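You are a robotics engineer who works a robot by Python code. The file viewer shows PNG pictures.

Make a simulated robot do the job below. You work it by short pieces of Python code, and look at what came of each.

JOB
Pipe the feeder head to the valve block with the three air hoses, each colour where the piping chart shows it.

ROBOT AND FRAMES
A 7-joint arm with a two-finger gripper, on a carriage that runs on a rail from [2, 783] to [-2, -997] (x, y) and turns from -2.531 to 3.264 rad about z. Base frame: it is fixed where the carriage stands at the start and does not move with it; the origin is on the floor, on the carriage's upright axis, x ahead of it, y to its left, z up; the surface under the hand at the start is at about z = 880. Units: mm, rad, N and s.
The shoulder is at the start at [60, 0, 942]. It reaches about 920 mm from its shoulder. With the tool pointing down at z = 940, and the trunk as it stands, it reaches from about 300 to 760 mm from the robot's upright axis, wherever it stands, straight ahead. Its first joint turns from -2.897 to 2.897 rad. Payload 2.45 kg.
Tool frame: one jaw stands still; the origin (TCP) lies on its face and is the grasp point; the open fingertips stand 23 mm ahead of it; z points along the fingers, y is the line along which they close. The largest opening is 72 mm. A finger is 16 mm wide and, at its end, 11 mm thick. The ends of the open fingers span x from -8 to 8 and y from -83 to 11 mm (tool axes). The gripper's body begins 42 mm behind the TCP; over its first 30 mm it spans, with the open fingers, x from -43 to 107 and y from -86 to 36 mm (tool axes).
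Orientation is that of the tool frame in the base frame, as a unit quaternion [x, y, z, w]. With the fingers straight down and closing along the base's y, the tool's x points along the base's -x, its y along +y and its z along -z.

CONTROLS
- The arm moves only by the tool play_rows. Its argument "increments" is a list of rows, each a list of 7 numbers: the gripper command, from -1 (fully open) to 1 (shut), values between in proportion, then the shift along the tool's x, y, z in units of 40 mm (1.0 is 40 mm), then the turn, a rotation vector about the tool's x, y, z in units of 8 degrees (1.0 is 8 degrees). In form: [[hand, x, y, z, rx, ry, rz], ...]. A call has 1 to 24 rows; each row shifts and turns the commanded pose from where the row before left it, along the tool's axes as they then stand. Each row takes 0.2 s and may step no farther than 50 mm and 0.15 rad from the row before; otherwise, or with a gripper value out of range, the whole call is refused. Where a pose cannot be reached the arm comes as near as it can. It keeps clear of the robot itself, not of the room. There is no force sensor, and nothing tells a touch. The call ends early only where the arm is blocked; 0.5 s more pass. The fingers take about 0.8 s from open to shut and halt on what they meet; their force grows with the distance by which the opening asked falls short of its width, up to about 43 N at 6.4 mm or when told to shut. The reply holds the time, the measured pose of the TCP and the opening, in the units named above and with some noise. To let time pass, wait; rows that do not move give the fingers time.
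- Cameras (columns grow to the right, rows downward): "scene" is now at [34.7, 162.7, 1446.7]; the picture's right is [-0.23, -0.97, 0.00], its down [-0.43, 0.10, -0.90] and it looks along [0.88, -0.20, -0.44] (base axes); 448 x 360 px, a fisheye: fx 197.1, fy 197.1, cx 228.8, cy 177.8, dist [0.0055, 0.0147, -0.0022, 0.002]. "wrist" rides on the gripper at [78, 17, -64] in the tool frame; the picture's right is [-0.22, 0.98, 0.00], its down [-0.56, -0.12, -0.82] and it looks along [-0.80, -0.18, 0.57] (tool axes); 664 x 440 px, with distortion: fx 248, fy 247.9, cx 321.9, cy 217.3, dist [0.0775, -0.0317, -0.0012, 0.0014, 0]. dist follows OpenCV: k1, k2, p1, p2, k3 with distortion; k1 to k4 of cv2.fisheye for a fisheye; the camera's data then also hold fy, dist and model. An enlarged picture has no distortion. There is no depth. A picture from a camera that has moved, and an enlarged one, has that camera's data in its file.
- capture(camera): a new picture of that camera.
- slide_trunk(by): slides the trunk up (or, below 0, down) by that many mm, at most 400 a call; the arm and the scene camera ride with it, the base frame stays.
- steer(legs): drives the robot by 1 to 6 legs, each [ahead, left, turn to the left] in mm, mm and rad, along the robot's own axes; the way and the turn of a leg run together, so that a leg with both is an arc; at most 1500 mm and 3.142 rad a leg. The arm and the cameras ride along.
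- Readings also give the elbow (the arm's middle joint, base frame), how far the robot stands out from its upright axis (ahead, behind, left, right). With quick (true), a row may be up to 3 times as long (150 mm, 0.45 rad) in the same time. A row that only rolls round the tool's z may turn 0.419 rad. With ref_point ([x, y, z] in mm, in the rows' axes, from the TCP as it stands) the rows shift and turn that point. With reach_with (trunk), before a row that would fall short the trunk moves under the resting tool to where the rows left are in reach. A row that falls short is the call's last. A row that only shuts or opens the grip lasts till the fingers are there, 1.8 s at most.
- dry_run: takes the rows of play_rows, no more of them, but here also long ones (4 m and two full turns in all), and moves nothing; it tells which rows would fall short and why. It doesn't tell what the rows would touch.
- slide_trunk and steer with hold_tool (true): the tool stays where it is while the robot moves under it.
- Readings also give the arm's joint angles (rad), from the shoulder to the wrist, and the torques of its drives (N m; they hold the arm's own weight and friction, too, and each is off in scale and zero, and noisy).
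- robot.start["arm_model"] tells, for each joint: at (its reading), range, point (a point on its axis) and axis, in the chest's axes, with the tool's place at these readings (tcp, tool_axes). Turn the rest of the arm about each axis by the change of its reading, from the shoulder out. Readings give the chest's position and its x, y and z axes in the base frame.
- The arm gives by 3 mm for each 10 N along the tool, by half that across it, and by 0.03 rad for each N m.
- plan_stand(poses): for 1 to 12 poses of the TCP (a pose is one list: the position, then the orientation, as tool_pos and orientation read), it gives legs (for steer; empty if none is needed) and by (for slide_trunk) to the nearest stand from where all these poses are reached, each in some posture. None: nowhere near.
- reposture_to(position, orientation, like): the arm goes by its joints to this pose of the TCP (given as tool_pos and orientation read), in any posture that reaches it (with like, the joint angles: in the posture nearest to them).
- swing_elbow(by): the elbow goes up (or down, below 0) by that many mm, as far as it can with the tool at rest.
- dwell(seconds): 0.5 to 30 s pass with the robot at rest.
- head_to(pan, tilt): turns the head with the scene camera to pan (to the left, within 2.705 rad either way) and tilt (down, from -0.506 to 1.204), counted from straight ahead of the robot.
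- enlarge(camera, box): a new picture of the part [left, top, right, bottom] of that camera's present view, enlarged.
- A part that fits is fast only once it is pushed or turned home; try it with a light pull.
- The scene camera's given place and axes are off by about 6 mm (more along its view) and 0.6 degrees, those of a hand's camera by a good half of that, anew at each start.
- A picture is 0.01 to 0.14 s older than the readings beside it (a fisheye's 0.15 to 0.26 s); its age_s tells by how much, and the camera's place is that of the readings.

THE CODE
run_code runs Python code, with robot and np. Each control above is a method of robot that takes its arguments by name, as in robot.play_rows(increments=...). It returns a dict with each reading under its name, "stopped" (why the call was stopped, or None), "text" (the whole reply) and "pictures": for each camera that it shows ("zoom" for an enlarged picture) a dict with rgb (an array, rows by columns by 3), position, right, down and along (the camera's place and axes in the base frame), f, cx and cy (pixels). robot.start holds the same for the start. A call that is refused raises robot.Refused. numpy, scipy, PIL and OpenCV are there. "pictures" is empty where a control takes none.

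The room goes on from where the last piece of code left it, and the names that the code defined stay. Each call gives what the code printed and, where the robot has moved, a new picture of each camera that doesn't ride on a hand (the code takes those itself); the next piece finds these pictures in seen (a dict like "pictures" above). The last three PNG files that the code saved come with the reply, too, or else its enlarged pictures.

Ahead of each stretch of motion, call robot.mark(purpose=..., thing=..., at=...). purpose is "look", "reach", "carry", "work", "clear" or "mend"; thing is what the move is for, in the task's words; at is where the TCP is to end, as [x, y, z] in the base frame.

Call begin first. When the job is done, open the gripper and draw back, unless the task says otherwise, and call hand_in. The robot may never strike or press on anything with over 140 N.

Request:
begin()

```text
The code runs in /workdir/runs/start0.
t: 0.0
tool_pos: [400.9, 7.2, 1252.2]
orientation: [0.001, 1.0, -0.001, 0.001]
finger_gap: 72.0
joint angles: [0.024, -0.03, 0.04, 1.45, -0.733, 2.129, -0.716]
joint torques: [-0.28, -10.26, -0.04, -7.97, -0.15, -0.02, 0.01]
elbow: [88.4, 1.7, 1352.0]
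trunk travel left (down, up): [-425.0, 165.0]
robot x, y, heading: [-1.6, 0.2, 0.004]
stands out: [466.0, 228.0, 993.0, 1207.0]
chest position: [-1.0, -0.7, 942.7]
chest axes: [[1.0, 0.0, 0.0], [0.0, 1.0, 0.0], [0.0, 0.0, 1.0]]
head pan, tilt: [-0.227, 0.452]
at 0 s; pictures: scene
```

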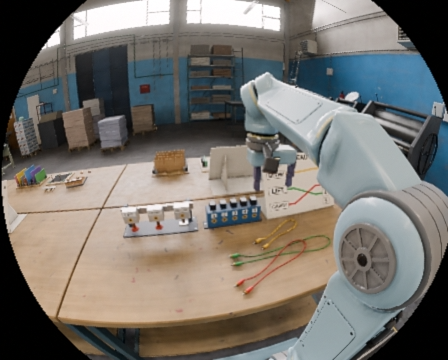

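```python
import json
print({k:v for k,v in robot.start.items() if k not in ('pictures','text')})
from PIL import Image
def save(p,name,scale=1):
    im=Image.fromarray(p['rgb'])
    if scale!=1: im=im.resize((int(im.width*scale),int(im.height*scale)),Image.LANCZOS)
    im.save(name)
def meta(p): return {k:(v if k!='rgb' else v.shape) for k,v in p.items()}
r=robot.capture(camera='wrist'); w0=r['pictures']['wrist']; save(w0,'w0.png',2); print(meta(w0))
r=robot.enlarge(camera='scene',box=[110,130,350,310]); z0=r['pictures']['zoom']; save(z0,'z0.png'); print(meta(z0))
print(r['text'])
```

```text
{'stopped': None, 't': 0.0, 'tool_pos': [400.9, 7.2, 1252.2], 'orientation': [0.001, 1.0, -0.001, 0.001], 'finger_gap': 72.0, 'joint angles': [0.024, -0.03, 0.04, 1.45, -0.733, 2.129, -0.716], 'joint torques': [-0.28, -10.26, -0.04, -7.97, -0.15, -0.02, 0.01], 'elbow': [88.4, 1.7, 1352.0], 'trunk travel left (down, up)': [-425.0, 165.0], 'robot x, y, heading': [-1.6, 0.2, 0.004], 'stands out': [466.0, 228.0, 993.0, 1207.0], 'chest position': [-1.0, -0.7, 942.7], 'chest axes': [[1.0, 0.0, 0.0], [0.0, 1.0, 0.0], [0.0, 0.0, 1.0]], 'head pan, tilt': [-0.227, 0.452], 'arm_model': {'at': [0.02374, -0.0288, 0.04084, 1.45107, -0.73286, 2.1293, -0.71524], 'range': [[-2.86234, 2.86234], [-1.46608, 2.05949], [-2.56563, 2.56563], [0.03491, 2.56563], [-2.86234, 2.86234], [-2.86234, 2.86234], [-3.00197, 3.00197]], 'point': [[60.0, 0.0, -168.4], [60.0, 0.0, 0.0], [56.5, 0.1, 121.7], [86.6, 0.9, 406.8], [183.5, 2.7, 460.0], [401.4, 6.5, 492.7], [401.5, 6.5, 422.7]], 'axis': [[0.0, 0.0, -1.0], [0.0237, 0.9997, 0.0], [-0.0288, 0.0007, 0.9996], [-0.0172, 0.9999, -0.0012], [0.9888, 0.0171, 0.1481], [0.5693, 0.6529, -0.4996], [0.0009, 0.0001, -1.0]], 'slides': [False, False, False, False, False, False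, False], 'tcp': [401.6, 6.5, 311.1], 'tool_axes': [[-1.0, 0.0015, -0.0009], [0.0015, 1.0, 0.0001], [0.0009, 0.0001, -1.0]]}}
{'position': array([ 323.1,   24.2, 1315.5]), 'right': array([2.196e-01, 9.756e-01, 1.000e-04]), 'down': array([ 0.5576, -0.1257,  0.8206]), 'along': array([ 0.8006, -0.1801, -0.5715]), 'f': 248.0, 'cx': 321.9, 'cy': 217.3, 'fy': 247.9, 'dist': array([ 0.0775, -0.0317, -0.0012,  0.0014,  0.    ]), 'model': 'radial', 'age_s': 0.049, 'rgb': (440, 664, 3)}
{'position': array([  34.7,  162.7, 1446.7]), 'right': array([-0.225 , -0.9744,  0.    ]), 'down': array([-0.4252,  0.0982, -0.8997]), 'along': array([ 0.8767, -0.2024, -0.4364]), 'f': 267.8, 'cx': 220.8, 'cy': 138.0, 'age_s': 0.249, 'rgb': (448, 448, 3)}
1.36 times; it has an f, cx and cy of its own
at 0 s; pictures: w0.png, z0.png
```

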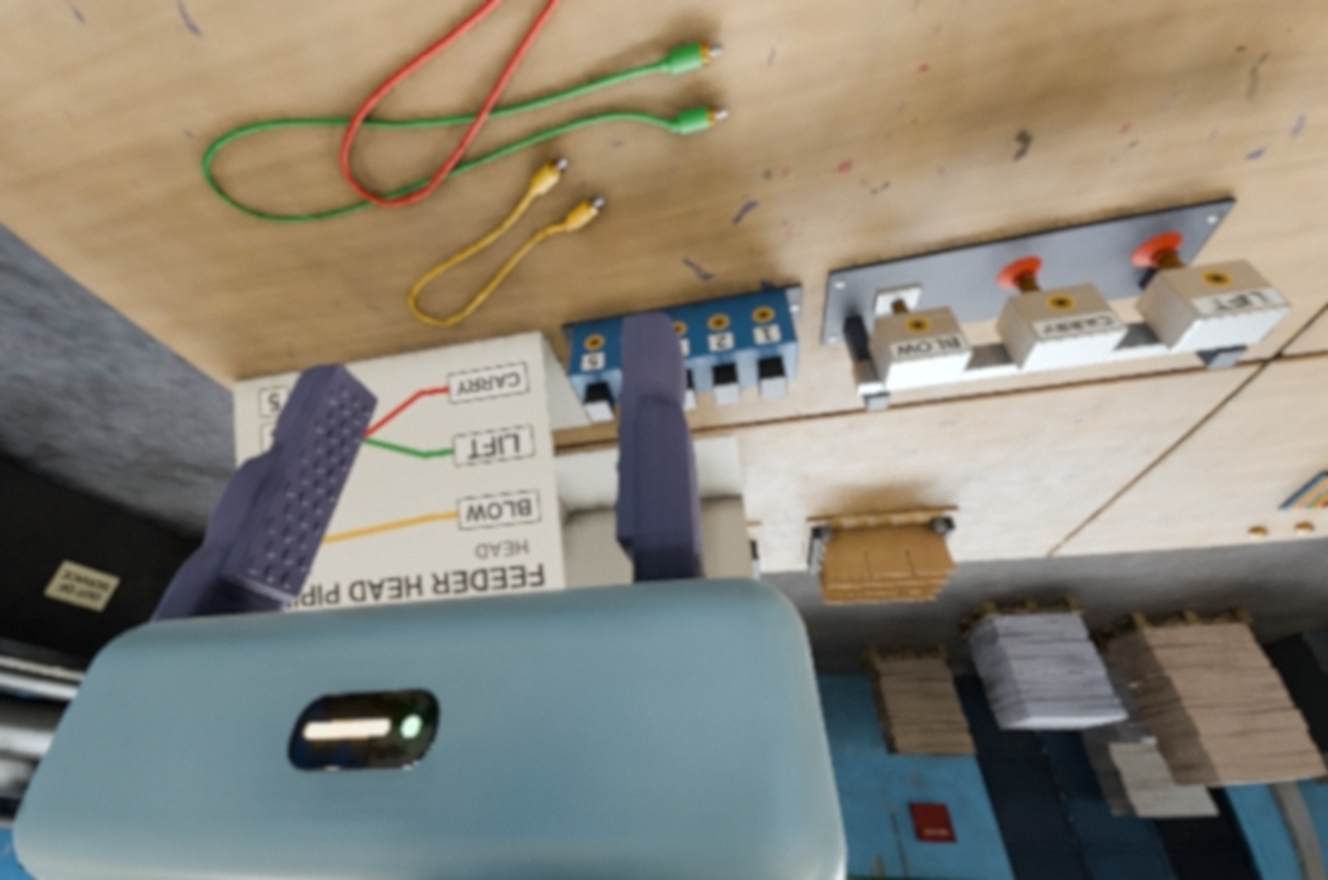

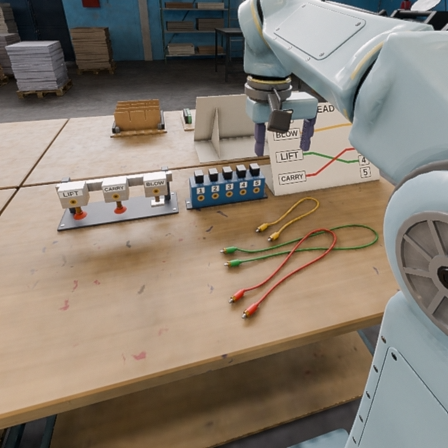

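```python
def zoom(cam,box,name=None,scale=2):
    r=robot.enlarge(camera=cam,box=box); p=r['pictures']['zoom']
    if name: save(p,name,scale)
    return p
z1=zoom('scene',[255,150,345,240],'z1.png')
z2=zoom('scene',[115,185,205,245],'z2.png')
z3=zoom('scene',[200,185,270,240],'z3.png')
for z in (z1,z2,z3): print(meta(z))
```

```text
{'position': array([  34.7,  162.7, 1446.7]), 'right': array([-0.225 , -0.9744,  0.    ]), 'down': array([-0.4252,  0.0982, -0.8997]), 'along': array([ 0.8767, -0.2024, -0.4364]), 'f': 803.1, 'cx': -107.8, 'cy': 139.5, 'age_s': 0.249, 'rgb': (448, 448, 3)}
{'position': array([  34.7,  162.7, 1446.7]), 'right': array([-0.225 , -0.9744,  0.    ]), 'down': array([-0.4252,  0.0982, -0.8997]), 'along': array([ 0.8767, -0.2024, -0.4364]), 'f': 804.9, 'cx': 545.4, 'cy': 47.9, 'age_s': 0.249, 'rgb': (448, 448, 3)}
{'position': array([  34.7,  162.7, 1446.7]), 'right': array([-0.225 , -0.9744,  0.    ]), 'down': array([-0.4252,  0.0982, -0.8997]), 'along': array([ 0.8767, -0.2024, -0.4364]), 'f': 1206.1, 'cx': 183.0, 'cy': 2.2, 'age_s': 0.249, 'rgb': (448, 448, 3)}
at 0 s; pictures: z1.png, z2.png, z3.png
```

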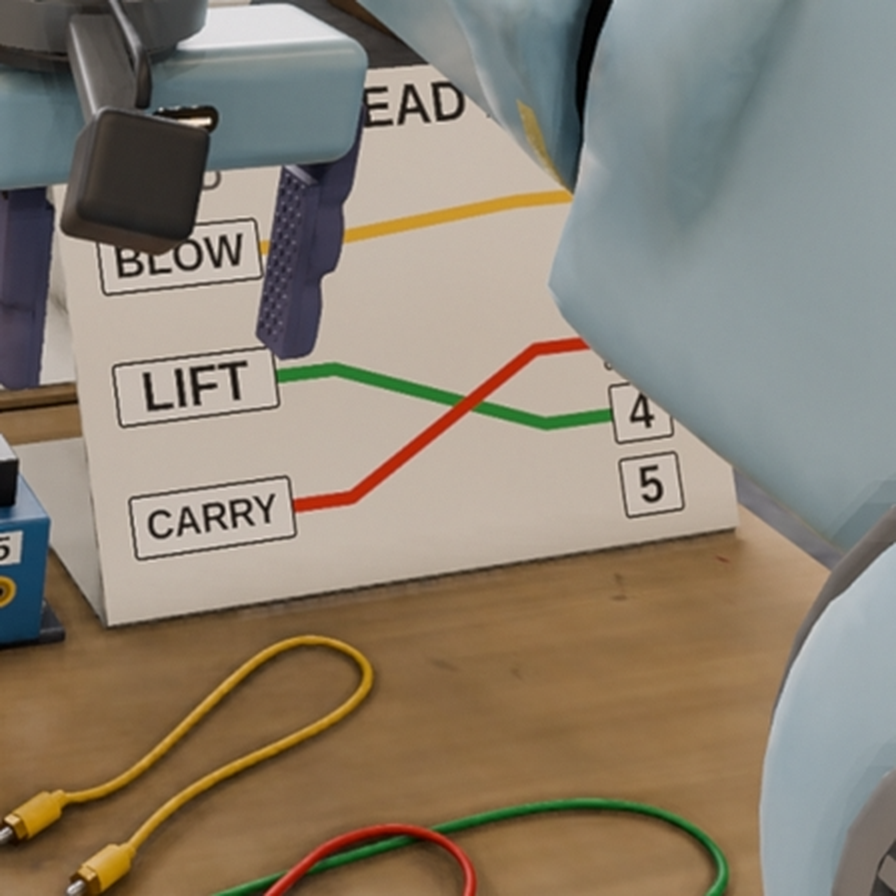

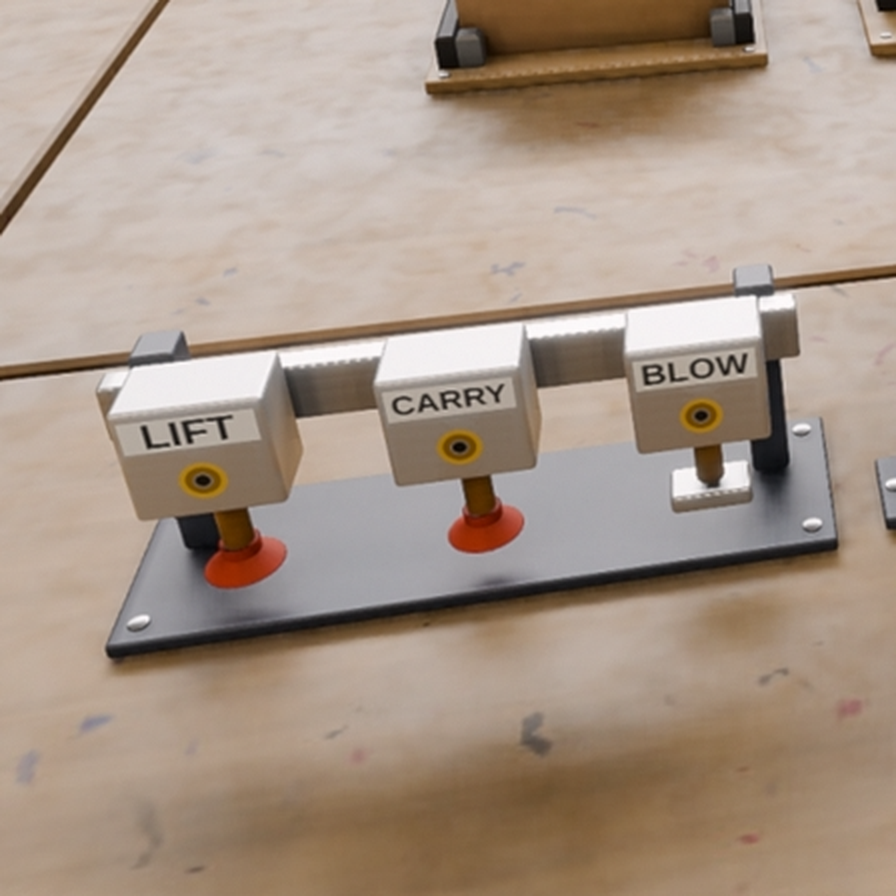

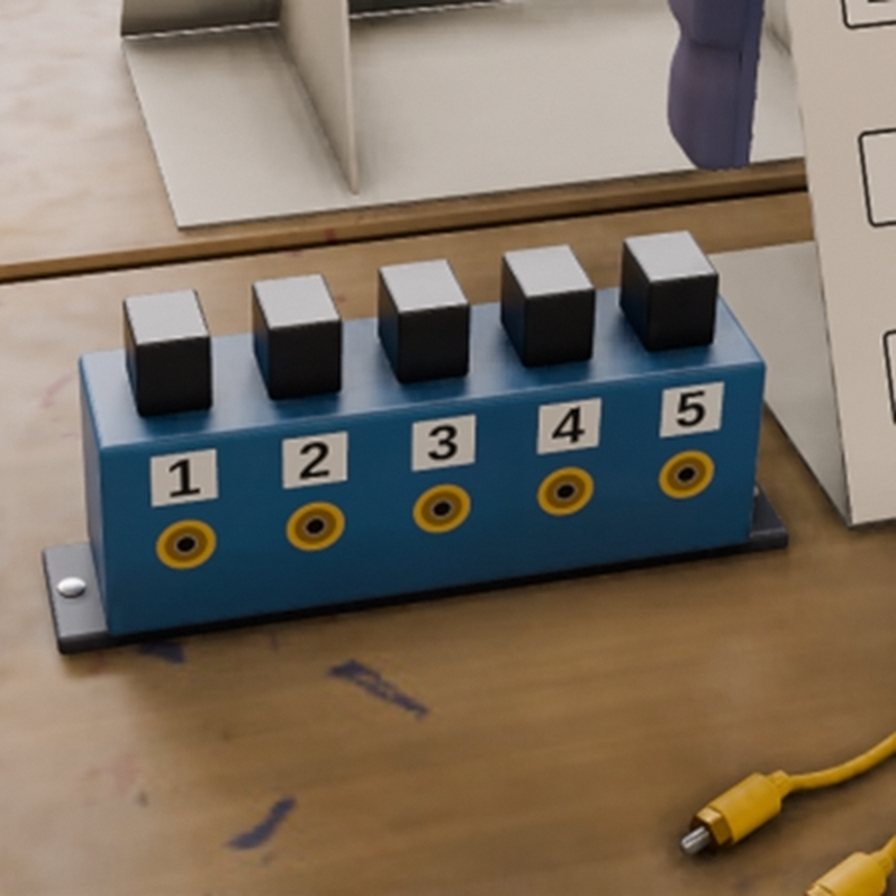

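```python
z4=zoom('scene',[222,225,282,300],'z4.png')
z5=zoom('scene',[220,205,340,305],'z5.png')
z6=zoom('wrist',[250,0,390,130],'z6.png')
for z in (z4,z5,z6): print(meta(z))
```

```text
{'position': array([  34.7,  162.7, 1446.7]), 'right': array([-0.225 , -0.9744,  0.    ]), 'down': array([-0.4252,  0.0982, -0.8997]), 'along': array([ 0.8767, -0.2024, -0.4364]), 'f': 922.4, 'cx': 95.5, 'cy': -225.6, 'age_s': 0.249, 'rgb': (448, 448, 3)}
{'position': array([  34.7,  162.7, 1446.7]), 'right': array([-0.225 , -0.9744,  0.    ]), 'down': array([-0.4252,  0.0982, -0.8997]), 'along': array([ 0.8767, -0.2024, -0.4364]), 'f': 562.0, 'cx': 28.9, 'cy': -55.0, 'age_s': 0.249, 'rgb': (448, 448, 3)}
{'position': array([ 323.1,   24.2, 1315.5]), 'right': array([2.196e-01, 9.756e-01, 1.000e-04]), 'down': array([ 0.5576, -0.1257,  0.8206]), 'along': array([ 0.8006, -0.1801, -0.5715]), 'f': 890.5, 'cx': 338.9, 'cy': 748.9, 'age_s': 0.049, 'rgb': (441, 664, 3)}
at 0 s; pictures: z4.png, z5.png, z6.png
```

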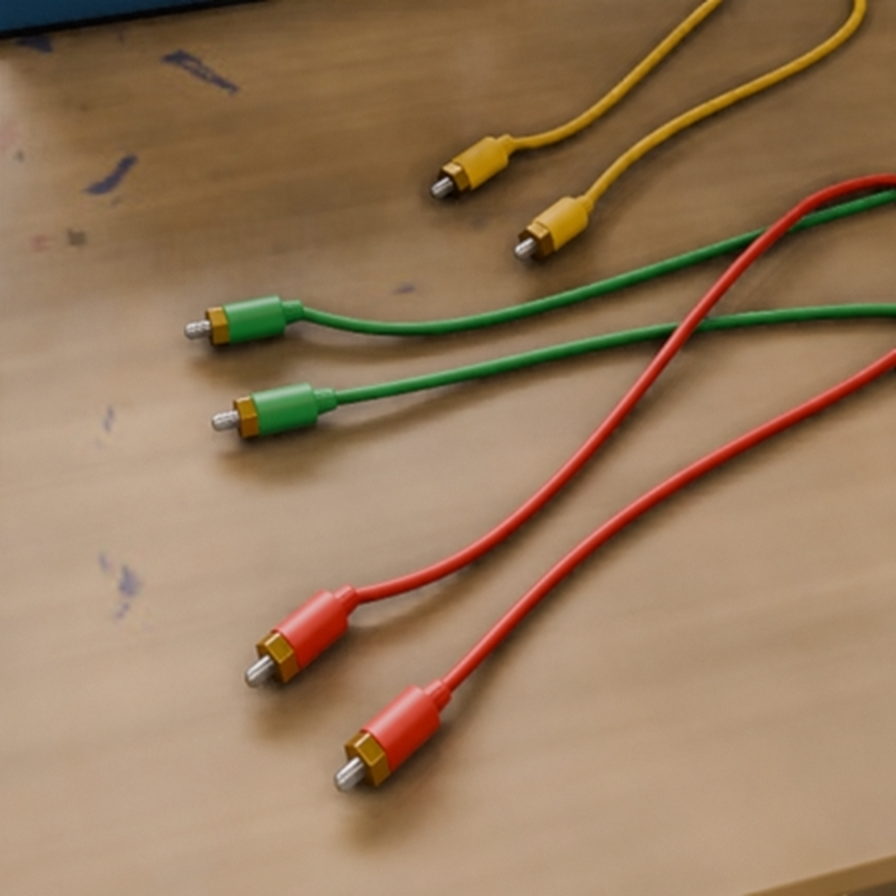

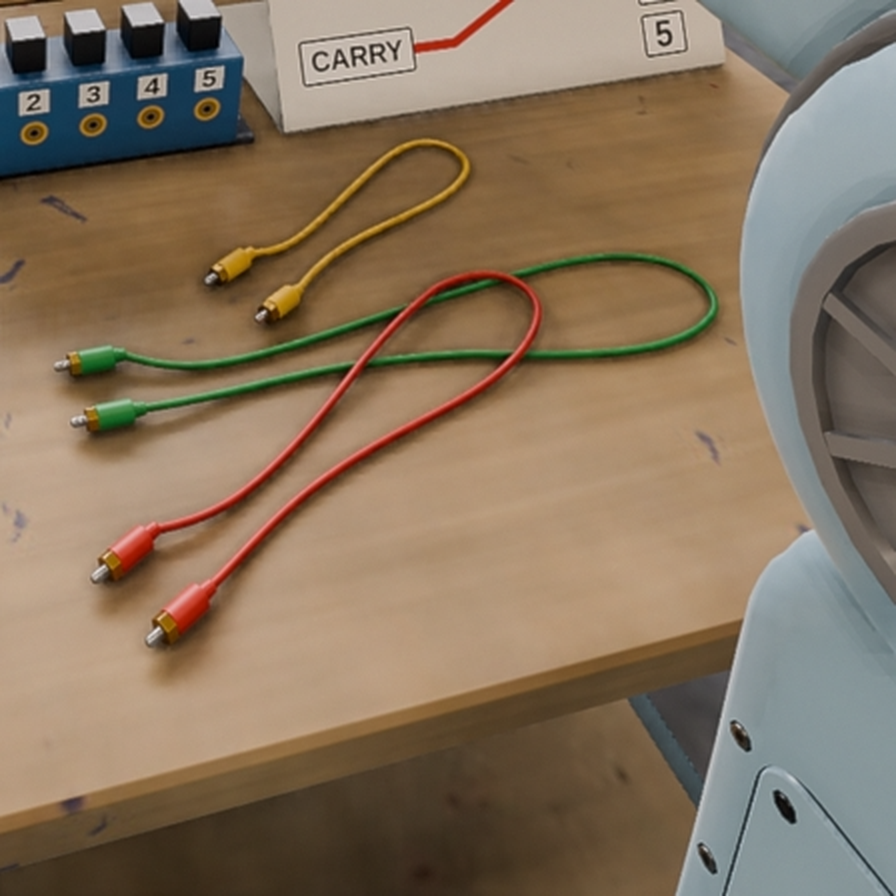

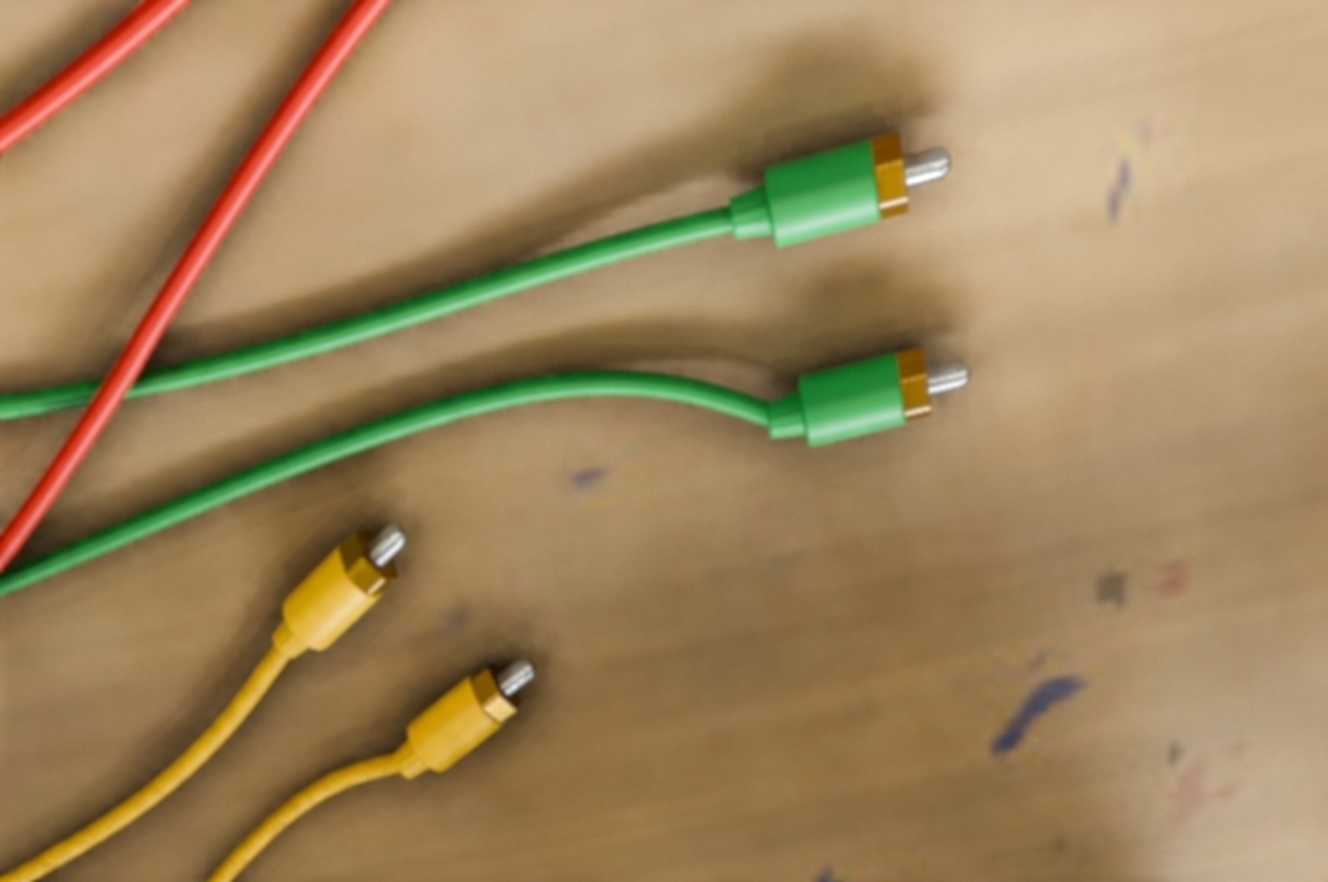

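```python
z7=zoom('wrist',[275,130,415,220],'z7.png')
z8=zoom('wrist',[410,90,650,215],'z8.png')
for z in (z7,z8): print(meta(z))
```

```text
{'position': array([ 323.1,   24.2, 1315.5]), 'right': array([2.196e-01, 9.756e-01, 1.000e-04]), 'down': array([ 0.5576, -0.1257,  0.8206]), 'along': array([ 0.8006, -0.1801, -0.5715]), 'f': 1185.8, 'cx': 223.8, 'cy': 420.2, 'age_s': 0.049, 'rgb': (441, 664, 3)}
{'position': array([ 323.1,   24.2, 1315.5]), 'right': array([2.196e-01, 9.756e-01, 1.000e-04]), 'down': array([ 0.5576, -0.1257,  0.8206]), 'along': array([ 0.8006, -0.1801, -0.5715]), 'f': 718.1, 'cx': -248.3, 'cy': 402.2, 'age_s': 0.049, 'rgb': (441, 664, 3)}
at 0 s; pictures: z7.png, z8.png
```

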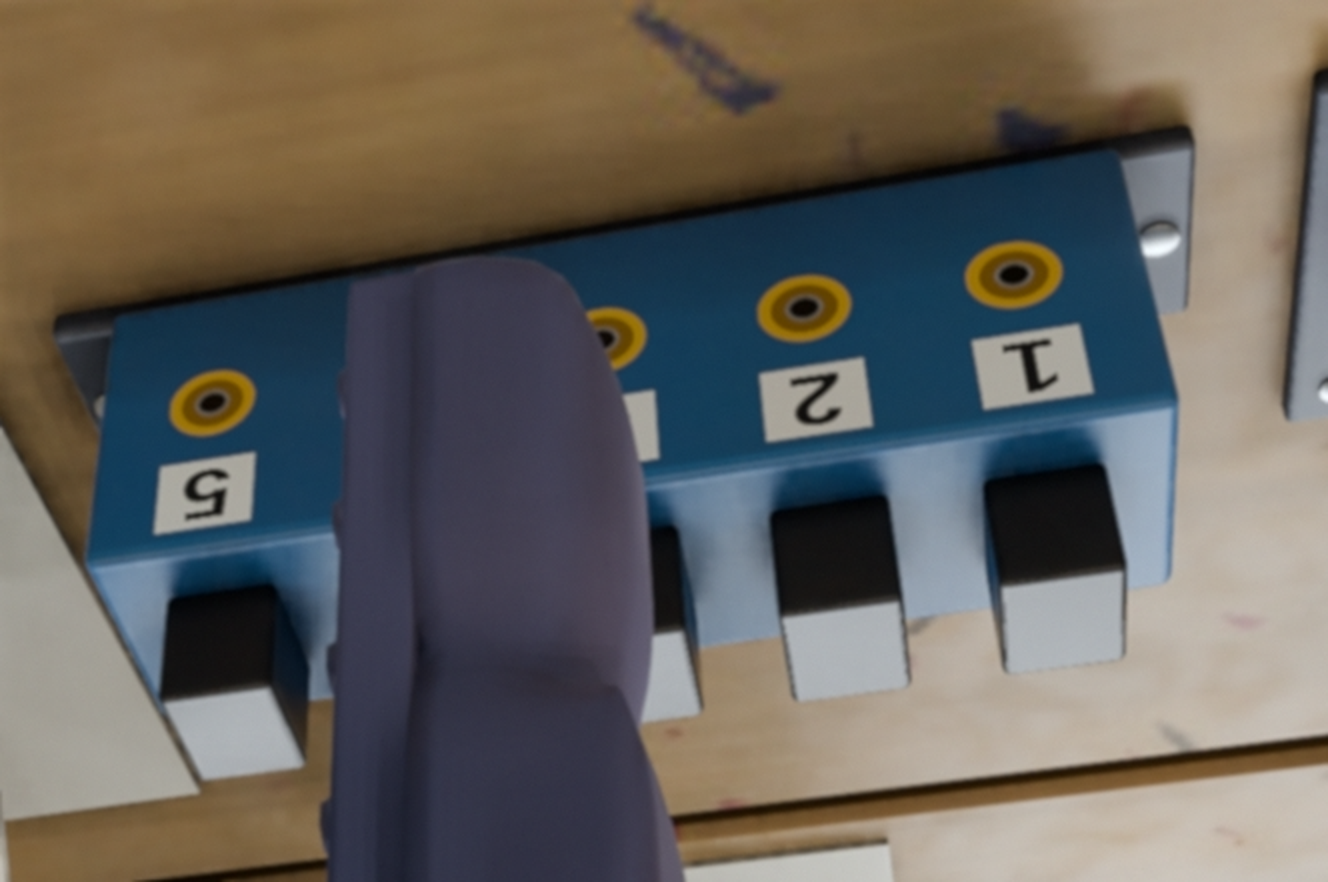

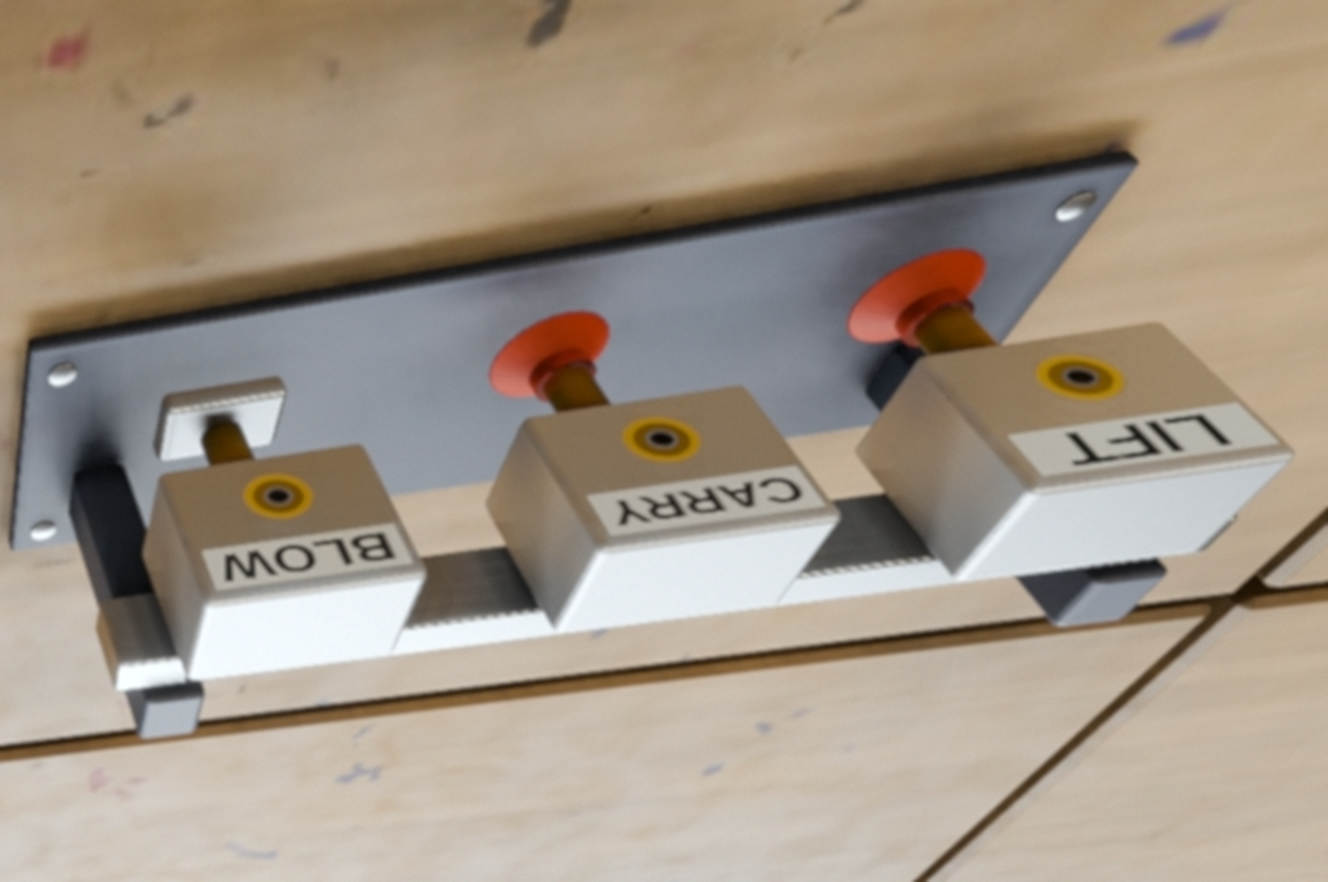

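```python
import cv2
from scipy.spatial.transform import Rotation as Rot
np.set_printoptions(precision=2,suppress=True,linewidth=160)
def ray(p,u,v,s=2):
    # u,v in picture scaled by s
    u=(u+0.5)/s-0.5; v=(v+0.5)/s-0.5
    if 'dist' in p:
        K=np.array([[p['f'],0,p['cx']],[0,p.get('fy',p['f']),p['cy']],[0,0,1]])
        pt=np.array([[[u,v]]],float)
        if p.get('model')=='radial': x,y=cv2.undistortPoints(pt,K,p['dist'])[0,0]
        else: x,y=cv2.fisheye.undistortPoints(pt,K,np.array(p['dist']))[0,0]
    else: x,y=(u-p['cx'])/p['f'],(v-p['cy'])/p['f']
    d=x*p['right']+y*p['down']+p['along']
    return np.array(p['position'],float),d/np.linalg.norm(d)
def onz(p,u,v,z,s=2):
    o,d=ray(p,u,v,s); return o+d*(z-o[2])/d[2]
def tri(*rs):
    A=np.zeros((3,3));b=np.zeros(3)
    for o,d in rs:
        M=np.eye(3)-np.outer(d,d);A+=M;b+=M@o
    X=np.linalg.solve(A,b)
    return X,np.array([np.linalg.norm(np.cross(X-o,d)) for o,d in rs])
def proj(p,X,s=2):
    v=np.array(X,float)-p['position']; c=np.array([v@p['right'],v@p['down'],v@p['along']])
    if 'dist' in p:
        K=np.array([[p['f'],0,p['cx']],[0,p.get('fy',p['f']),p['cy']],[0,0,1]])
        if p.get('model')=='radial': uv=cv2.projectPoints(c[None],np.zeros(3),np.zeros(3),K,p['dist'])[0][0,0]
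        else: uv=cv2.fisheye.projectPoints(c[None,None],np.zeros(3),np.zeros(3),K,np.array(p['dist']))[0][0,0]
    else: uv=np.array([p['cx']+p['f']*c[0]/c[2],p['cy']+p['f']*c[1]/c[2]])
    return (uv+0.5)*s-0.5
pairs={'v1':((z3,185,544),(z7,1014,274)),'v2':((z3,315,526),(z7,804,307)),'v3':((z3,441,509),(z7,603,339)),'v5':((z3,686,474),(z7,212,402)),
'LIFT':((z2,203,481),(z8,1080,376)),'CARRY':((z2,459,447),(z8,661,438)),'BLOW':((z2,701,415),(z8,278,495)),
'g1tip':((z4,185,331),(z6,969,374)),'g2tip':((z4,212,423),(z6,949,162)),
'g1back':((z4,302,310),(z6,770,420)),'g2back':((z4,336,398),(z6,732,219)),
'y1tip':((z4,434,192),(z6,529,668)),'y2tip':((z4,518,254),(z6,397,532)),
'y1back':((z4,514,144),(z6,405,762)),'y2back':((z4,588,200),(z6,282,650)),
'spot':((z4,404,289),(z6,588,478)),'spot2':((z4,76,237),(z6,1111,588)),
'vcornTL':((z3,102,449),(z7,1174,402)),'vcornTR':((z3,764,365),(z7,90,565)),
'screw':((z3,71,586),(z7,1159,240)),'screwL':((z2,138,623),(z8,1075,207)),'screwR':((z2,812,524),(z8,62,374)),
'LIFT_TL':((z2,109,417),(z8,1292,453)),'LIFT_BL':((z2,138,520),(z8,1160,323)),'BLOW_TR':((z2,762,325),(z8,208,602)),'BLOW_BR':((z2,771,437),(z8,160,477)),
}
for k,(a,b) in pairs.items():
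    X,e=tri(ray(*a),ray(*b)); print(k,X,e)
```

```text
v1 [711.6   70.21 903.93] [2.43 2.43]
v2 [711.42  23.1  903.64] [2.71 2.71]
v3 [710.77 -23.38 903.76] [2.87 2.87]
v5 [ 705.38 -115.5   908.39] [3.8 3.8]
LIFT [706.62 430.7  958.87] [0.93 0.93]
CARRY [707.88 318.09 957.24] [1.28 1.28]
BLOW [708.9  204.55 955.85] [1.55 1.55]
g1tip [521.21  50.27 873.87] [2.82 2.82]
g2tip [478.98  49.85 874.79] [2.85 2.85]
g1back [520.29   4.39 874.77] [2.77 2.77]
g2back [478.32   3.72 876.26] [2.71 2.71]
y1tip [565.77 -66.36 875.17] [3.65 3.65]
y2tip [522.59 -85.76 880.9 ] [3.98 3.98]
y1back [ 581.46 -106.6   878.52] [2.7 2.7]
y2back [ 544.45 -124.97  879.39] [3.78 3.78]
spot [526.59 -40.22 868.26] [3.62 3.62]
spot2 [583.93  81.65 865.06] [2.95 2.95]
vcornTL [714.74  97.61 947.26] [1.91 1.91]
vcornTR [ 712.98 -145.53  946.82] [3.51 3.51]
screw [742.59 108.77 867.53] [2.44 2.44]
screwL [716.73 481.16 872.82] [1.26 1.26]
screwR [717.99 155.19 869.19] [2.4 2.4]
LIFT_TL [707.58 460.85 999.83] [0.93 0.93]
LIFT_BL [708.99 463.34 939.93] [1.08 1.08]
BLOW_TR [ 703.44  169.75 1004.9 ] [3.82 3.82]
BLOW_BR [711.89 172.3  935.23] [0.87 0.87]
at 0 s; pictures: none, as the robot has not moved
```

```python
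ZT=867
def poly(p,pts,z): 
    P=np.array([onz(p,u,v,z) for u,v in pts]); return P,np.linalg.norm(np.diff(P,axis=0),axis=1).sum()
Y,l=poly(z5,[(252,252),(280,247),(310,228),(350,190),(390,157),(420,143),(450,148),(466,168),(455,188),(420,208),(370,232),(330,255),(302,285)],ZT+3);print('Y',l);print(Y[:,:2].T)
G,l=poly(z5,[(126,355),(160,364),(220,363),(280,349),(400,312),(500,278),(570,261),(630,257),(680,268),(710,292),(712,318),(680,340),(620,352),(520,355),(420,357),(340,369),(250,387),(147,407)],ZT+3);print('G',l);print(G[:,:2].T)
Rr,l=poly(z5,[(158,528),(200,517),(240,494),(290,450),(340,390),(400,320),(440,287),(480,275),(520,283),(538,310),(525,345),(490,380),(430,415),(350,460),(290,505),(250,545),(215,584)],ZT+3);print('R',l);print(Rr[:,:2].T)
for k,(u,v) in dict(r1tip=(249,682),r1back=(354,595),r2tip=(340,785),r2back=(447,686),g1tip=(185,331),g1back=(302,310),g2tip=(212,423),g2back=(336,398),y1tip=(434,192),y1back=(514,144),y2tip=(518,254),y2back=(588,200)).items(): print(k,onz(z4,u,v,ZT+9))
for k,(a,b) in {'coil1_frontbotL':((z3,139,416),(z7,1102,466)),'coil1_fronttopL':((z3,135,347),(z7,1124,569)),'coil1_backtopL':((z3,124,298),(z7,1123,659)),'vbackTL':((z3,80,357),(z7,1169,578)),'vbotL':((z3,109,634),(z7,1116,152)),'baseL':((z3,61,654),(z7,1188,127))}.items():
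    X,e=tri(ray(*a),ray(*b)); print(k,X,e)
print('table edge',onz(z5,0,830,ZT),onz(z5,740,622,ZT))
print('chart',onz(z5,284,132,ZT),onz(z5,724,64,ZT))
for i in range(5):
    r=robot.capture(camera='wrist'); print({k:v for k,v in r.items() if k not in('pictures',)}, r['pictures']['wrist']['position'])
```

```text
Y 442.74841288100026
[[ 591.86  591.98  604.95  636.03  664.45  674.86  663.79  639.06  620.13  606.09  591.38  576.76  555.05]
 [-106.46 -127.7  -156.53 -203.3  -251.52 -283.39 -303.56 -302.84 -282.14 -245.03 -197.07 -158.92 -128.03]]
G 843.0320241943888
[[ 525.22  513.67  505.9   507.65  518.28  530.38  533.62  527.52  510.58  487.03  467.36  456.4   456.72  468.94  481.8   484.64  484.61  484.99]
 [   5.36  -13.54  -50.6   -91.79 -181.47 -263.28 -320.1  -363.6  -390.42 -394.6  -379.3  -345.83 -301.79 -238.37 -175.71 -122.2   -62.23    3.79]]
R 659.3398832256578
[[ 409.7   410.61  418.57  438.19  470.11  512.08  532.23  535.97  523.21  499.22  475.29  456.05  441.43  424.36  406.13  389.46  373.79]
 [  20.68   -3.63  -29.97  -68.42 -115.21 -178.13 -218.81 -251.42 -273.99 -271.66 -246.13 -209.05 -159.79  -99.4   -54.48  -24.31    1.2 ]]
r1tip [385.97  63.15 876.  ]
r1back [406.09  22.45 876.  ]
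r2tip [349.85  44.58 876.  ]
r2back [370.83   3.23 876.  ]
g1tip [521.43  52.87 876.  ]
g1back [520.93   7.   876.  ]
g2tip [479.9   52.38 876.  ]
g2back [480.     5.95 876.  ]
y1tip [566.7  -62.79 876.  ]
y1back [ 584.87 -105.26  876.  ]
y2tip [528.13 -84.1  876.  ]
y2back [ 548.33 -122.89  876.  ]
coil1_frontbotL [731.92  82.49 946.71] [1.77 1.77]
coil1_fronttopL [735.33  82.64 973.75] [1.31 1.31]
coil1_backtopL [765.26  82.39 975.  ] [1.26 1.26]
vbackTL [776.65  98.16 944.35] [1.57 1.57]
vbotL [712.84  98.51 867.94] [2.54 2.54]
baseL [715.55 116.   860.17] [2.24 2.24]
table edge [294.68 128.66 867.  ] [ 297.64 -251.1   867.  ]
chart [ 716.08 -184.33  867.  ] [ 717.72 -607.52  867.  ]
{'stopped': None, 'text': 'taken', 'taken': ''} [ 323.1   24.2 1315.5]
{'stopped': None, 'text': 'taken', 'taken': ''} [ 323.1   24.2 1315.5]
{'stopped': None, 'text': 'taken', 'taken': ''} [ 323.1   24.2 1315.5]
{'stopped': None, 'text': 'taken', 'taken': ''} [ 323.1   24.2 1315.5]
{'stopped': None, 'text': 'taken', 'taken': ''} [ 323.1   24.2 1315.5]
at 0 s; pictures: none, as the robot has not moved
```

```python
def Rt(yaw,tilt=15,roll=0):
    a,t=np.radians(yaw),np.radians(tilt)
    d=np.array([np.cos(a),np.sin(a),0]);l=np.array([-np.sin(a),np.cos(a),0]);ez=np.array([0,0,1.])
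    z=np.sin(t)*d-np.cos(t)*ez
    R=np.column_stack([np.cross(l,z),l,z])
    return Rot.from_rotvec(d*np.radians(roll)).as_matrix()@R
def quat(R): return Rot.from_matrix(R).as_quat()
def pose(p,R): return [float(x) for x in list(p)+list(quat(R))]
TP=dict(y1=([566,-92,893],113),y2=([530,-110,893],117),g1=([512,25,893],90),g2=([471,25,893],90),r1=([390,34,893],116),r2=([354,15,893],117),
 V1=([690,79,921],0),V3=([690,-14,921],0),V4=([690,-61,921],0),BLOW=([690,213,974],0),CARRY=([690,327,974],0),LIFT=([690,440,974],0))
for k,(p,y) in TP.items():
    r=robot.plan_stand(poses=[pose(p,Rt(y))]); print(k,r['text'])
r=robot.plan_stand(poses=[pose(p,Rt(y)) for p,y in TP.values()]); print(r)
# arm model
AM=robot.start['arm_model']; q0=np.array(AM['at']); PT=np.array(AM['point']); AX=np.array(AM['axis']); AX/=np.linalg.norm(AX,axis=1)[:,None]; RG=np.array(AM['range'])
def fk(q,chest=np.array([-1.0,-0.7,942.7]),allp=False):
    R=np.eye(3);t=np.zeros(3);pts=[]
    for i in range(7):
        pts.append(R@PT[i]+t+chest)
        Ri=Rot.from_rotvec(AX[i]*(q[i]-q0[i])).as_matrix(); ti=PT[i]-Ri@PT[i]
        t=R@ti+t; R=R@Ri
    p=R@np.array(AM['tcp'])+t+chest; Rr=R@np.array(AM['tool_axes']).T
    return (p,Rr,np.array(pts)) if allp else (p,Rr)
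print(fk(q0))
```

```text
y1 legs: []
by: 0.0
y2 legs: []
by: 0.0
g1 legs: []
by: 0.0
g2 legs: []
by: 0.0
r1 legs: []
by: 0.0
r2 legs: []
by: 0.0
V1 legs: []
by: 100.0
V3 legs: []
by: 100.0
V4 legs: []
by: 100.0
BLOW legs: [[0.3, 148.1, 0.0]]
by: 100.0
CARRY legs: [[0.4, 223.1, 0.0]]
by: 100.0
LIFT legs: [[0.7, 373.1, 0.0]]
by: 100.0
{'stopped': None, 'text': 'legs: [[0.1, 73.1, 0.0]]\nby: 100.0', 'legs': [[0.1, 73.1, 0.0]], 'by': 100.0, 'pictures': {}}
(array([ 400.6,    5.8, 1253.8]), array([[-1.,  0.,  0.],
       [ 0.,  1.,  0.],
       [-0.,  0., -1.]]))
at 0 s; pictures: scene
```

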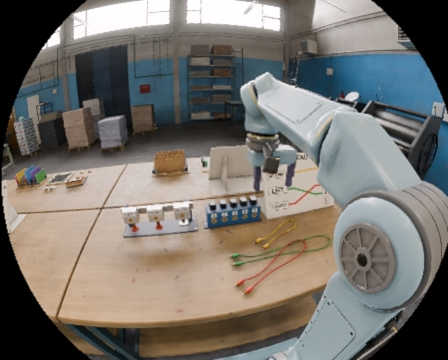

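```python
def perr(q,p,R,chest):
    pp,RR=fk(q,chest); return np.r_[(p-pp),300*Rot.from_matrix(R@RR.T).as_rotvec()]
def jac(q,chest):
    J=np.zeros((6,7));p,R=fk(q,chest)
    for i in range(7):
        d=np.zeros(7);d[i]=1e-5;pp,RR=fk(q+d,chest);J[:,i]=np.r_[pp-p,300*Rot.from_matrix(RR@R.T).as_rotvec()]/1e-5
    return J
def ik(q,p,R,chest,it=12):
    q=q.copy()
    for _ in range(it):
        e=perr(q,p,R,chest)
        if np.linalg.norm(e)<0.05:break
        J=jac(q,chest); dq=J.T@np.linalg.solve(J@J.T+25*np.eye(6),e); q=np.clip(q+dq*min(1,0.3/np.abs(dq).max()),RG[:,0],RG[:,1])
    return q,np.linalg.norm(perr(q,p,R,chest))
def track(q,pa,Ra,pb,Rb,chest,n=10):
    w=Rot.from_matrix(Ra.T@Rb).as_rotvec(); worst=0
    for s in np.linspace(0,1,n+1)[1:]:
        q,e=ik(q,pa+(pb-pa)*s,Ra@Rot.from_rotvec(w*s).as_matrix(),chest); worst=max(worst,e)
    return q,worst
for cy,cz in [(0,942.7),(130,1042.7),(130,942.7)]:
    chest=np.array([-1,cy,cz]); q=q0.copy(); p,R=fk(q,chest); print('stand',cy,cz)
    for k in ['y1','V1','y2','BLOW','g1','V4','g2','LIFT','r1','V3','r2','CARRY']:
        pb=np.array(TP[k][0],float);Rb=Rt(TP[k][1]); q,e=track(q,p,R,pb,Rb,chest); p,R=pb,Rb
        print(k,q,round(e,1),'smin',round(np.linalg.svd(jac(q,chest))[1][-1]),'elbow',fk(q,chest,True)[2][3])
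```

```text
stand 0 942.7
y1 [ 0.35  0.63  0.15  1.64 -0.19  1.21 -2.61] 0.0 smin 117 elbow [ 315.3   -88.37 1247.16]
V1 [-0.44  0.76 -0.53  1.4   0.2   0.97 -0.44] 0.0 smin 105 elbow [ 340.8   111.25 1215.47]
y2 [ 0.42  0.58  0.17  1.75 -0.2   1.17 -2.7 ] 0.0 smin 122 elbow [ 293.67  -97.88 1261.36]
BLOW [-0.6   0.79 -0.51  1.15  0.    1.21 -0.2 ] 0.0 smin 89 elbow [ 325.64  161.36 1205.49]
g1 [ 0.15  0.46  0.13  1.98  0.08  0.86 -2.06] 0.0 smin 123 elbow [ 271.81  -27.17 1289.35]
V4 [-0.16  0.74 -0.46  1.42  0.21  0.97 -0.69] 0.0 smin 105 elbow [ 355.77   32.1  1220.36]
g2 [ 0.17  0.39  0.14  2.11  0.13  0.79 -2.08] 0.0 smin 117 elbow [ 245.44  -26.24 1304.29]
LIFT [-0.68  1.27 -0.48  0.09 -0.28  1.92 -0.02] 30.5 smin 14 elbow [ 379.92  235.15 1031.64]
r1 [ 0.99  2.06 -2.57  2.57 -2.35  2.86 -1.78] 963.0 smin 146 elbow [ 245.2  -324.39  780.55]
V3 [ 0.93  2.06 -2.57  2.57 -2.86  2.77 -0.39] 666.1 smin 149 elbow [ 266.56 -311.16  780.55]
r2 [ 1.02  2.06 -2.57  2.57 -2.23  2.86 -1.77] 642.7 smin 128 elbow [ 235.74 -329.64  780.55]
CARRY [ 0.45  2.06 -2.57  2.57 -2.86  2.69  0.13] 741.0 smin 145 elbow [ 387.07 -179.63  780.55]
stand 130 1042.7
y1 [ 0.54  0.88  0.12  1.5  -0.22  1.14 -2.8 ] 0.0 smin 110 elbow [ 349.24  -39.35 1273.52]
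V1 [-0.21  0.88 -0.5   1.5   0.48  0.77 -0.79] 0.0 smin 102 elbow [ 389.92  181.74 1275.1 ]
y2 [ 0.62  0.84  0.15  1.59 -0.25  1.09 -2.87] 0.0 smin 114 elbow [ 329.01  -54.06 1286.44]
BLOW [-0.47  0.83 -0.57  1.45  0.34  0.88 -0.49] 0.0 smin 105 elbow [ 353.72  257.09 1294.06]
g1 [ 0.44  0.69  0.15  1.95  0.09  0.71 -2.3 ] 0.0 smin 122 elbow [ 322.23   13.89 1331.53]
V4 [ 0.08  0.93 -0.43  1.37  0.42  0.86 -0.98] 0.0 smin 100 elbow [ 401.95   87.35 1258.95]
g2 [ 0.48  0.64  0.17  2.09  0.14  0.62 -2.33] 0.0 smin 118 elbow [ 302.94    9.77 1346.4 ]
LIFT [-0.79  1.04 -0.7   1.06  0.27  1.15 -0.14] 0.0 smin 84 elbow [ 333.09  370.67 1224.77]
r1 [ 0.53  0.56  0.19  2.29  0.02  0.57 -2.68] 0.0 smin 125 elbow [ 277.06   10.25 1365.66]
V3 [-0.04  0.91 -0.5   1.43  0.49  0.84 -0.96] 0.0 smin 101 elbow [ 400.96  126.24 1264.61]
r2 [ 0.6   0.54  0.17  2.37  0.02  0.53 -2.77] 0.0 smin 121 elbow [ 259.78   -0.73 1372.54]
CARRY [-0.69  0.92 -0.69  1.32  0.36  0.99 -0.35] 0.0 smin 100 elbow [ 337.83  327.35 1265.18]
stand 130 942.7
y1 [ 0.52  0.73  0.09  1.44 -0.27  1.39 -2.88] 0.0 smin 106 elbow [ 320.68  -15.78 1219.22]
V1 [-0.22  0.75 -0.52  1.42  0.26  0.98 -0.71] 0.0 smin 105 elbow [ 356.16  176.52 1217.88]
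y2 [ 0.59  0.68  0.11  1.54 -0.29  1.35 -2.96] 0.0 smin 112 elbow [ 299.29  -25.62 1232.94]
BLOW [-0.43  0.7  -0.52  1.32  0.08  1.11 -0.42] 0.0 smin 100 elbow [ 327.68  233.67 1231.24]
g1 [ 0.37  0.5   0.06  1.89  0.03  1.   -2.36] 0.0 smin 126 elbow [ 273.65   49.18 1279.73]
V4 [ 0.07  0.8  -0.46  1.28  0.24  1.08 -0.94] 0.0 smin 98 elbow [ 373.35   91.4  1199.38]
g2 [ 0.4   0.43  0.06  2.03  0.06  0.93 -2.39] 0.0 smin 127 elbow [ 248.31   52.11 1295.24]
LIFT [-0.69  0.92 -0.53  0.89 -0.05  1.38 -0.09] 0.0 smin 69 elbow [ 334.66  333.85 1163.27]
r1 [ 0.45  0.32  0.09  2.23 -0.04  0.93 -2.8 ] 0.0 smin 134 elbow [ 208.98   61.27 1315.5 ]
V3 [-0.04  0.78 -0.5   1.35  0.27  1.04 -0.88] 0.0 smin 102 elbow [ 368.52  123.02 1207.92]
r2 [ 0.53  0.28  0.08  2.3  -0.05  0.91 -2.88] 0.0 smin 135 elbow [ 188.6    57.69 1322.4 ]
CARRY [-0.56  0.76 -0.46  1.18 -0.03  1.18 -0.19] 0.0 smin 91 elbow [ 326.51  277.98 1212.39]
at 0 s; pictures: none, as the robot has not moved
```

```python
f0a=zoom('wrist',[70,170,210,320],'f0a.png')
f0b=zoom('wrist',[280,145,380,300],'f0b.png')
# commanded pose tracking
class S: pass
C=S()
def toolR_from_cam(p,Rc): return np.column_stack([p['right'],p['down'],p['along']])@Rc.T
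C.p=np.array(robot.start['tool_pos']); C.R=Rt(0,0); C.g=-1.0
def gcmd(gap): return float(np.clip(1-2*gap/72,-1,1))
def rows_from(poses,grips,p=None,R=None):
    p=C.p.copy() if p is None else p; R=C.R.copy() if R is None else R; rows=[]
    for (pn,Rn),g in zip(poses,grips):
        d=R.T@(pn-p)/40; w=np.degrees(Rot.from_matrix(R.T@Rn).as_rotvec())/8
        rows.append([float(g)]+[float(x) for x in d]+[float(x) for x in w]); p,R=pn,Rn
    return rows
r=robot.dry_run(increments=rows_from([(np.array([575,-120,1000.]),Rt(113)),(np.array(TP['y1'][0],float),Rt(113)),(np.array([600,0,970.]),Rt(50)),(np.array([650,79,921.]),Rt(0)),(np.array([700,79,921.]),Rt(0))],[0]*5)); print(r)
print(np.column_stack([w0['right'],w0['down'],w0['along']]).T@C.R)
```

```text
{'stopped': None, 'text': 'every row is in reach', 'every row is in reach': '', 'pictures': {}}
[[-0.22  0.98 -0.  ]
 [-0.56 -0.13 -0.82]
 [-0.8  -0.18  0.57]]
at 0 s; pictures: scene, f0a.png, f0b.png
```

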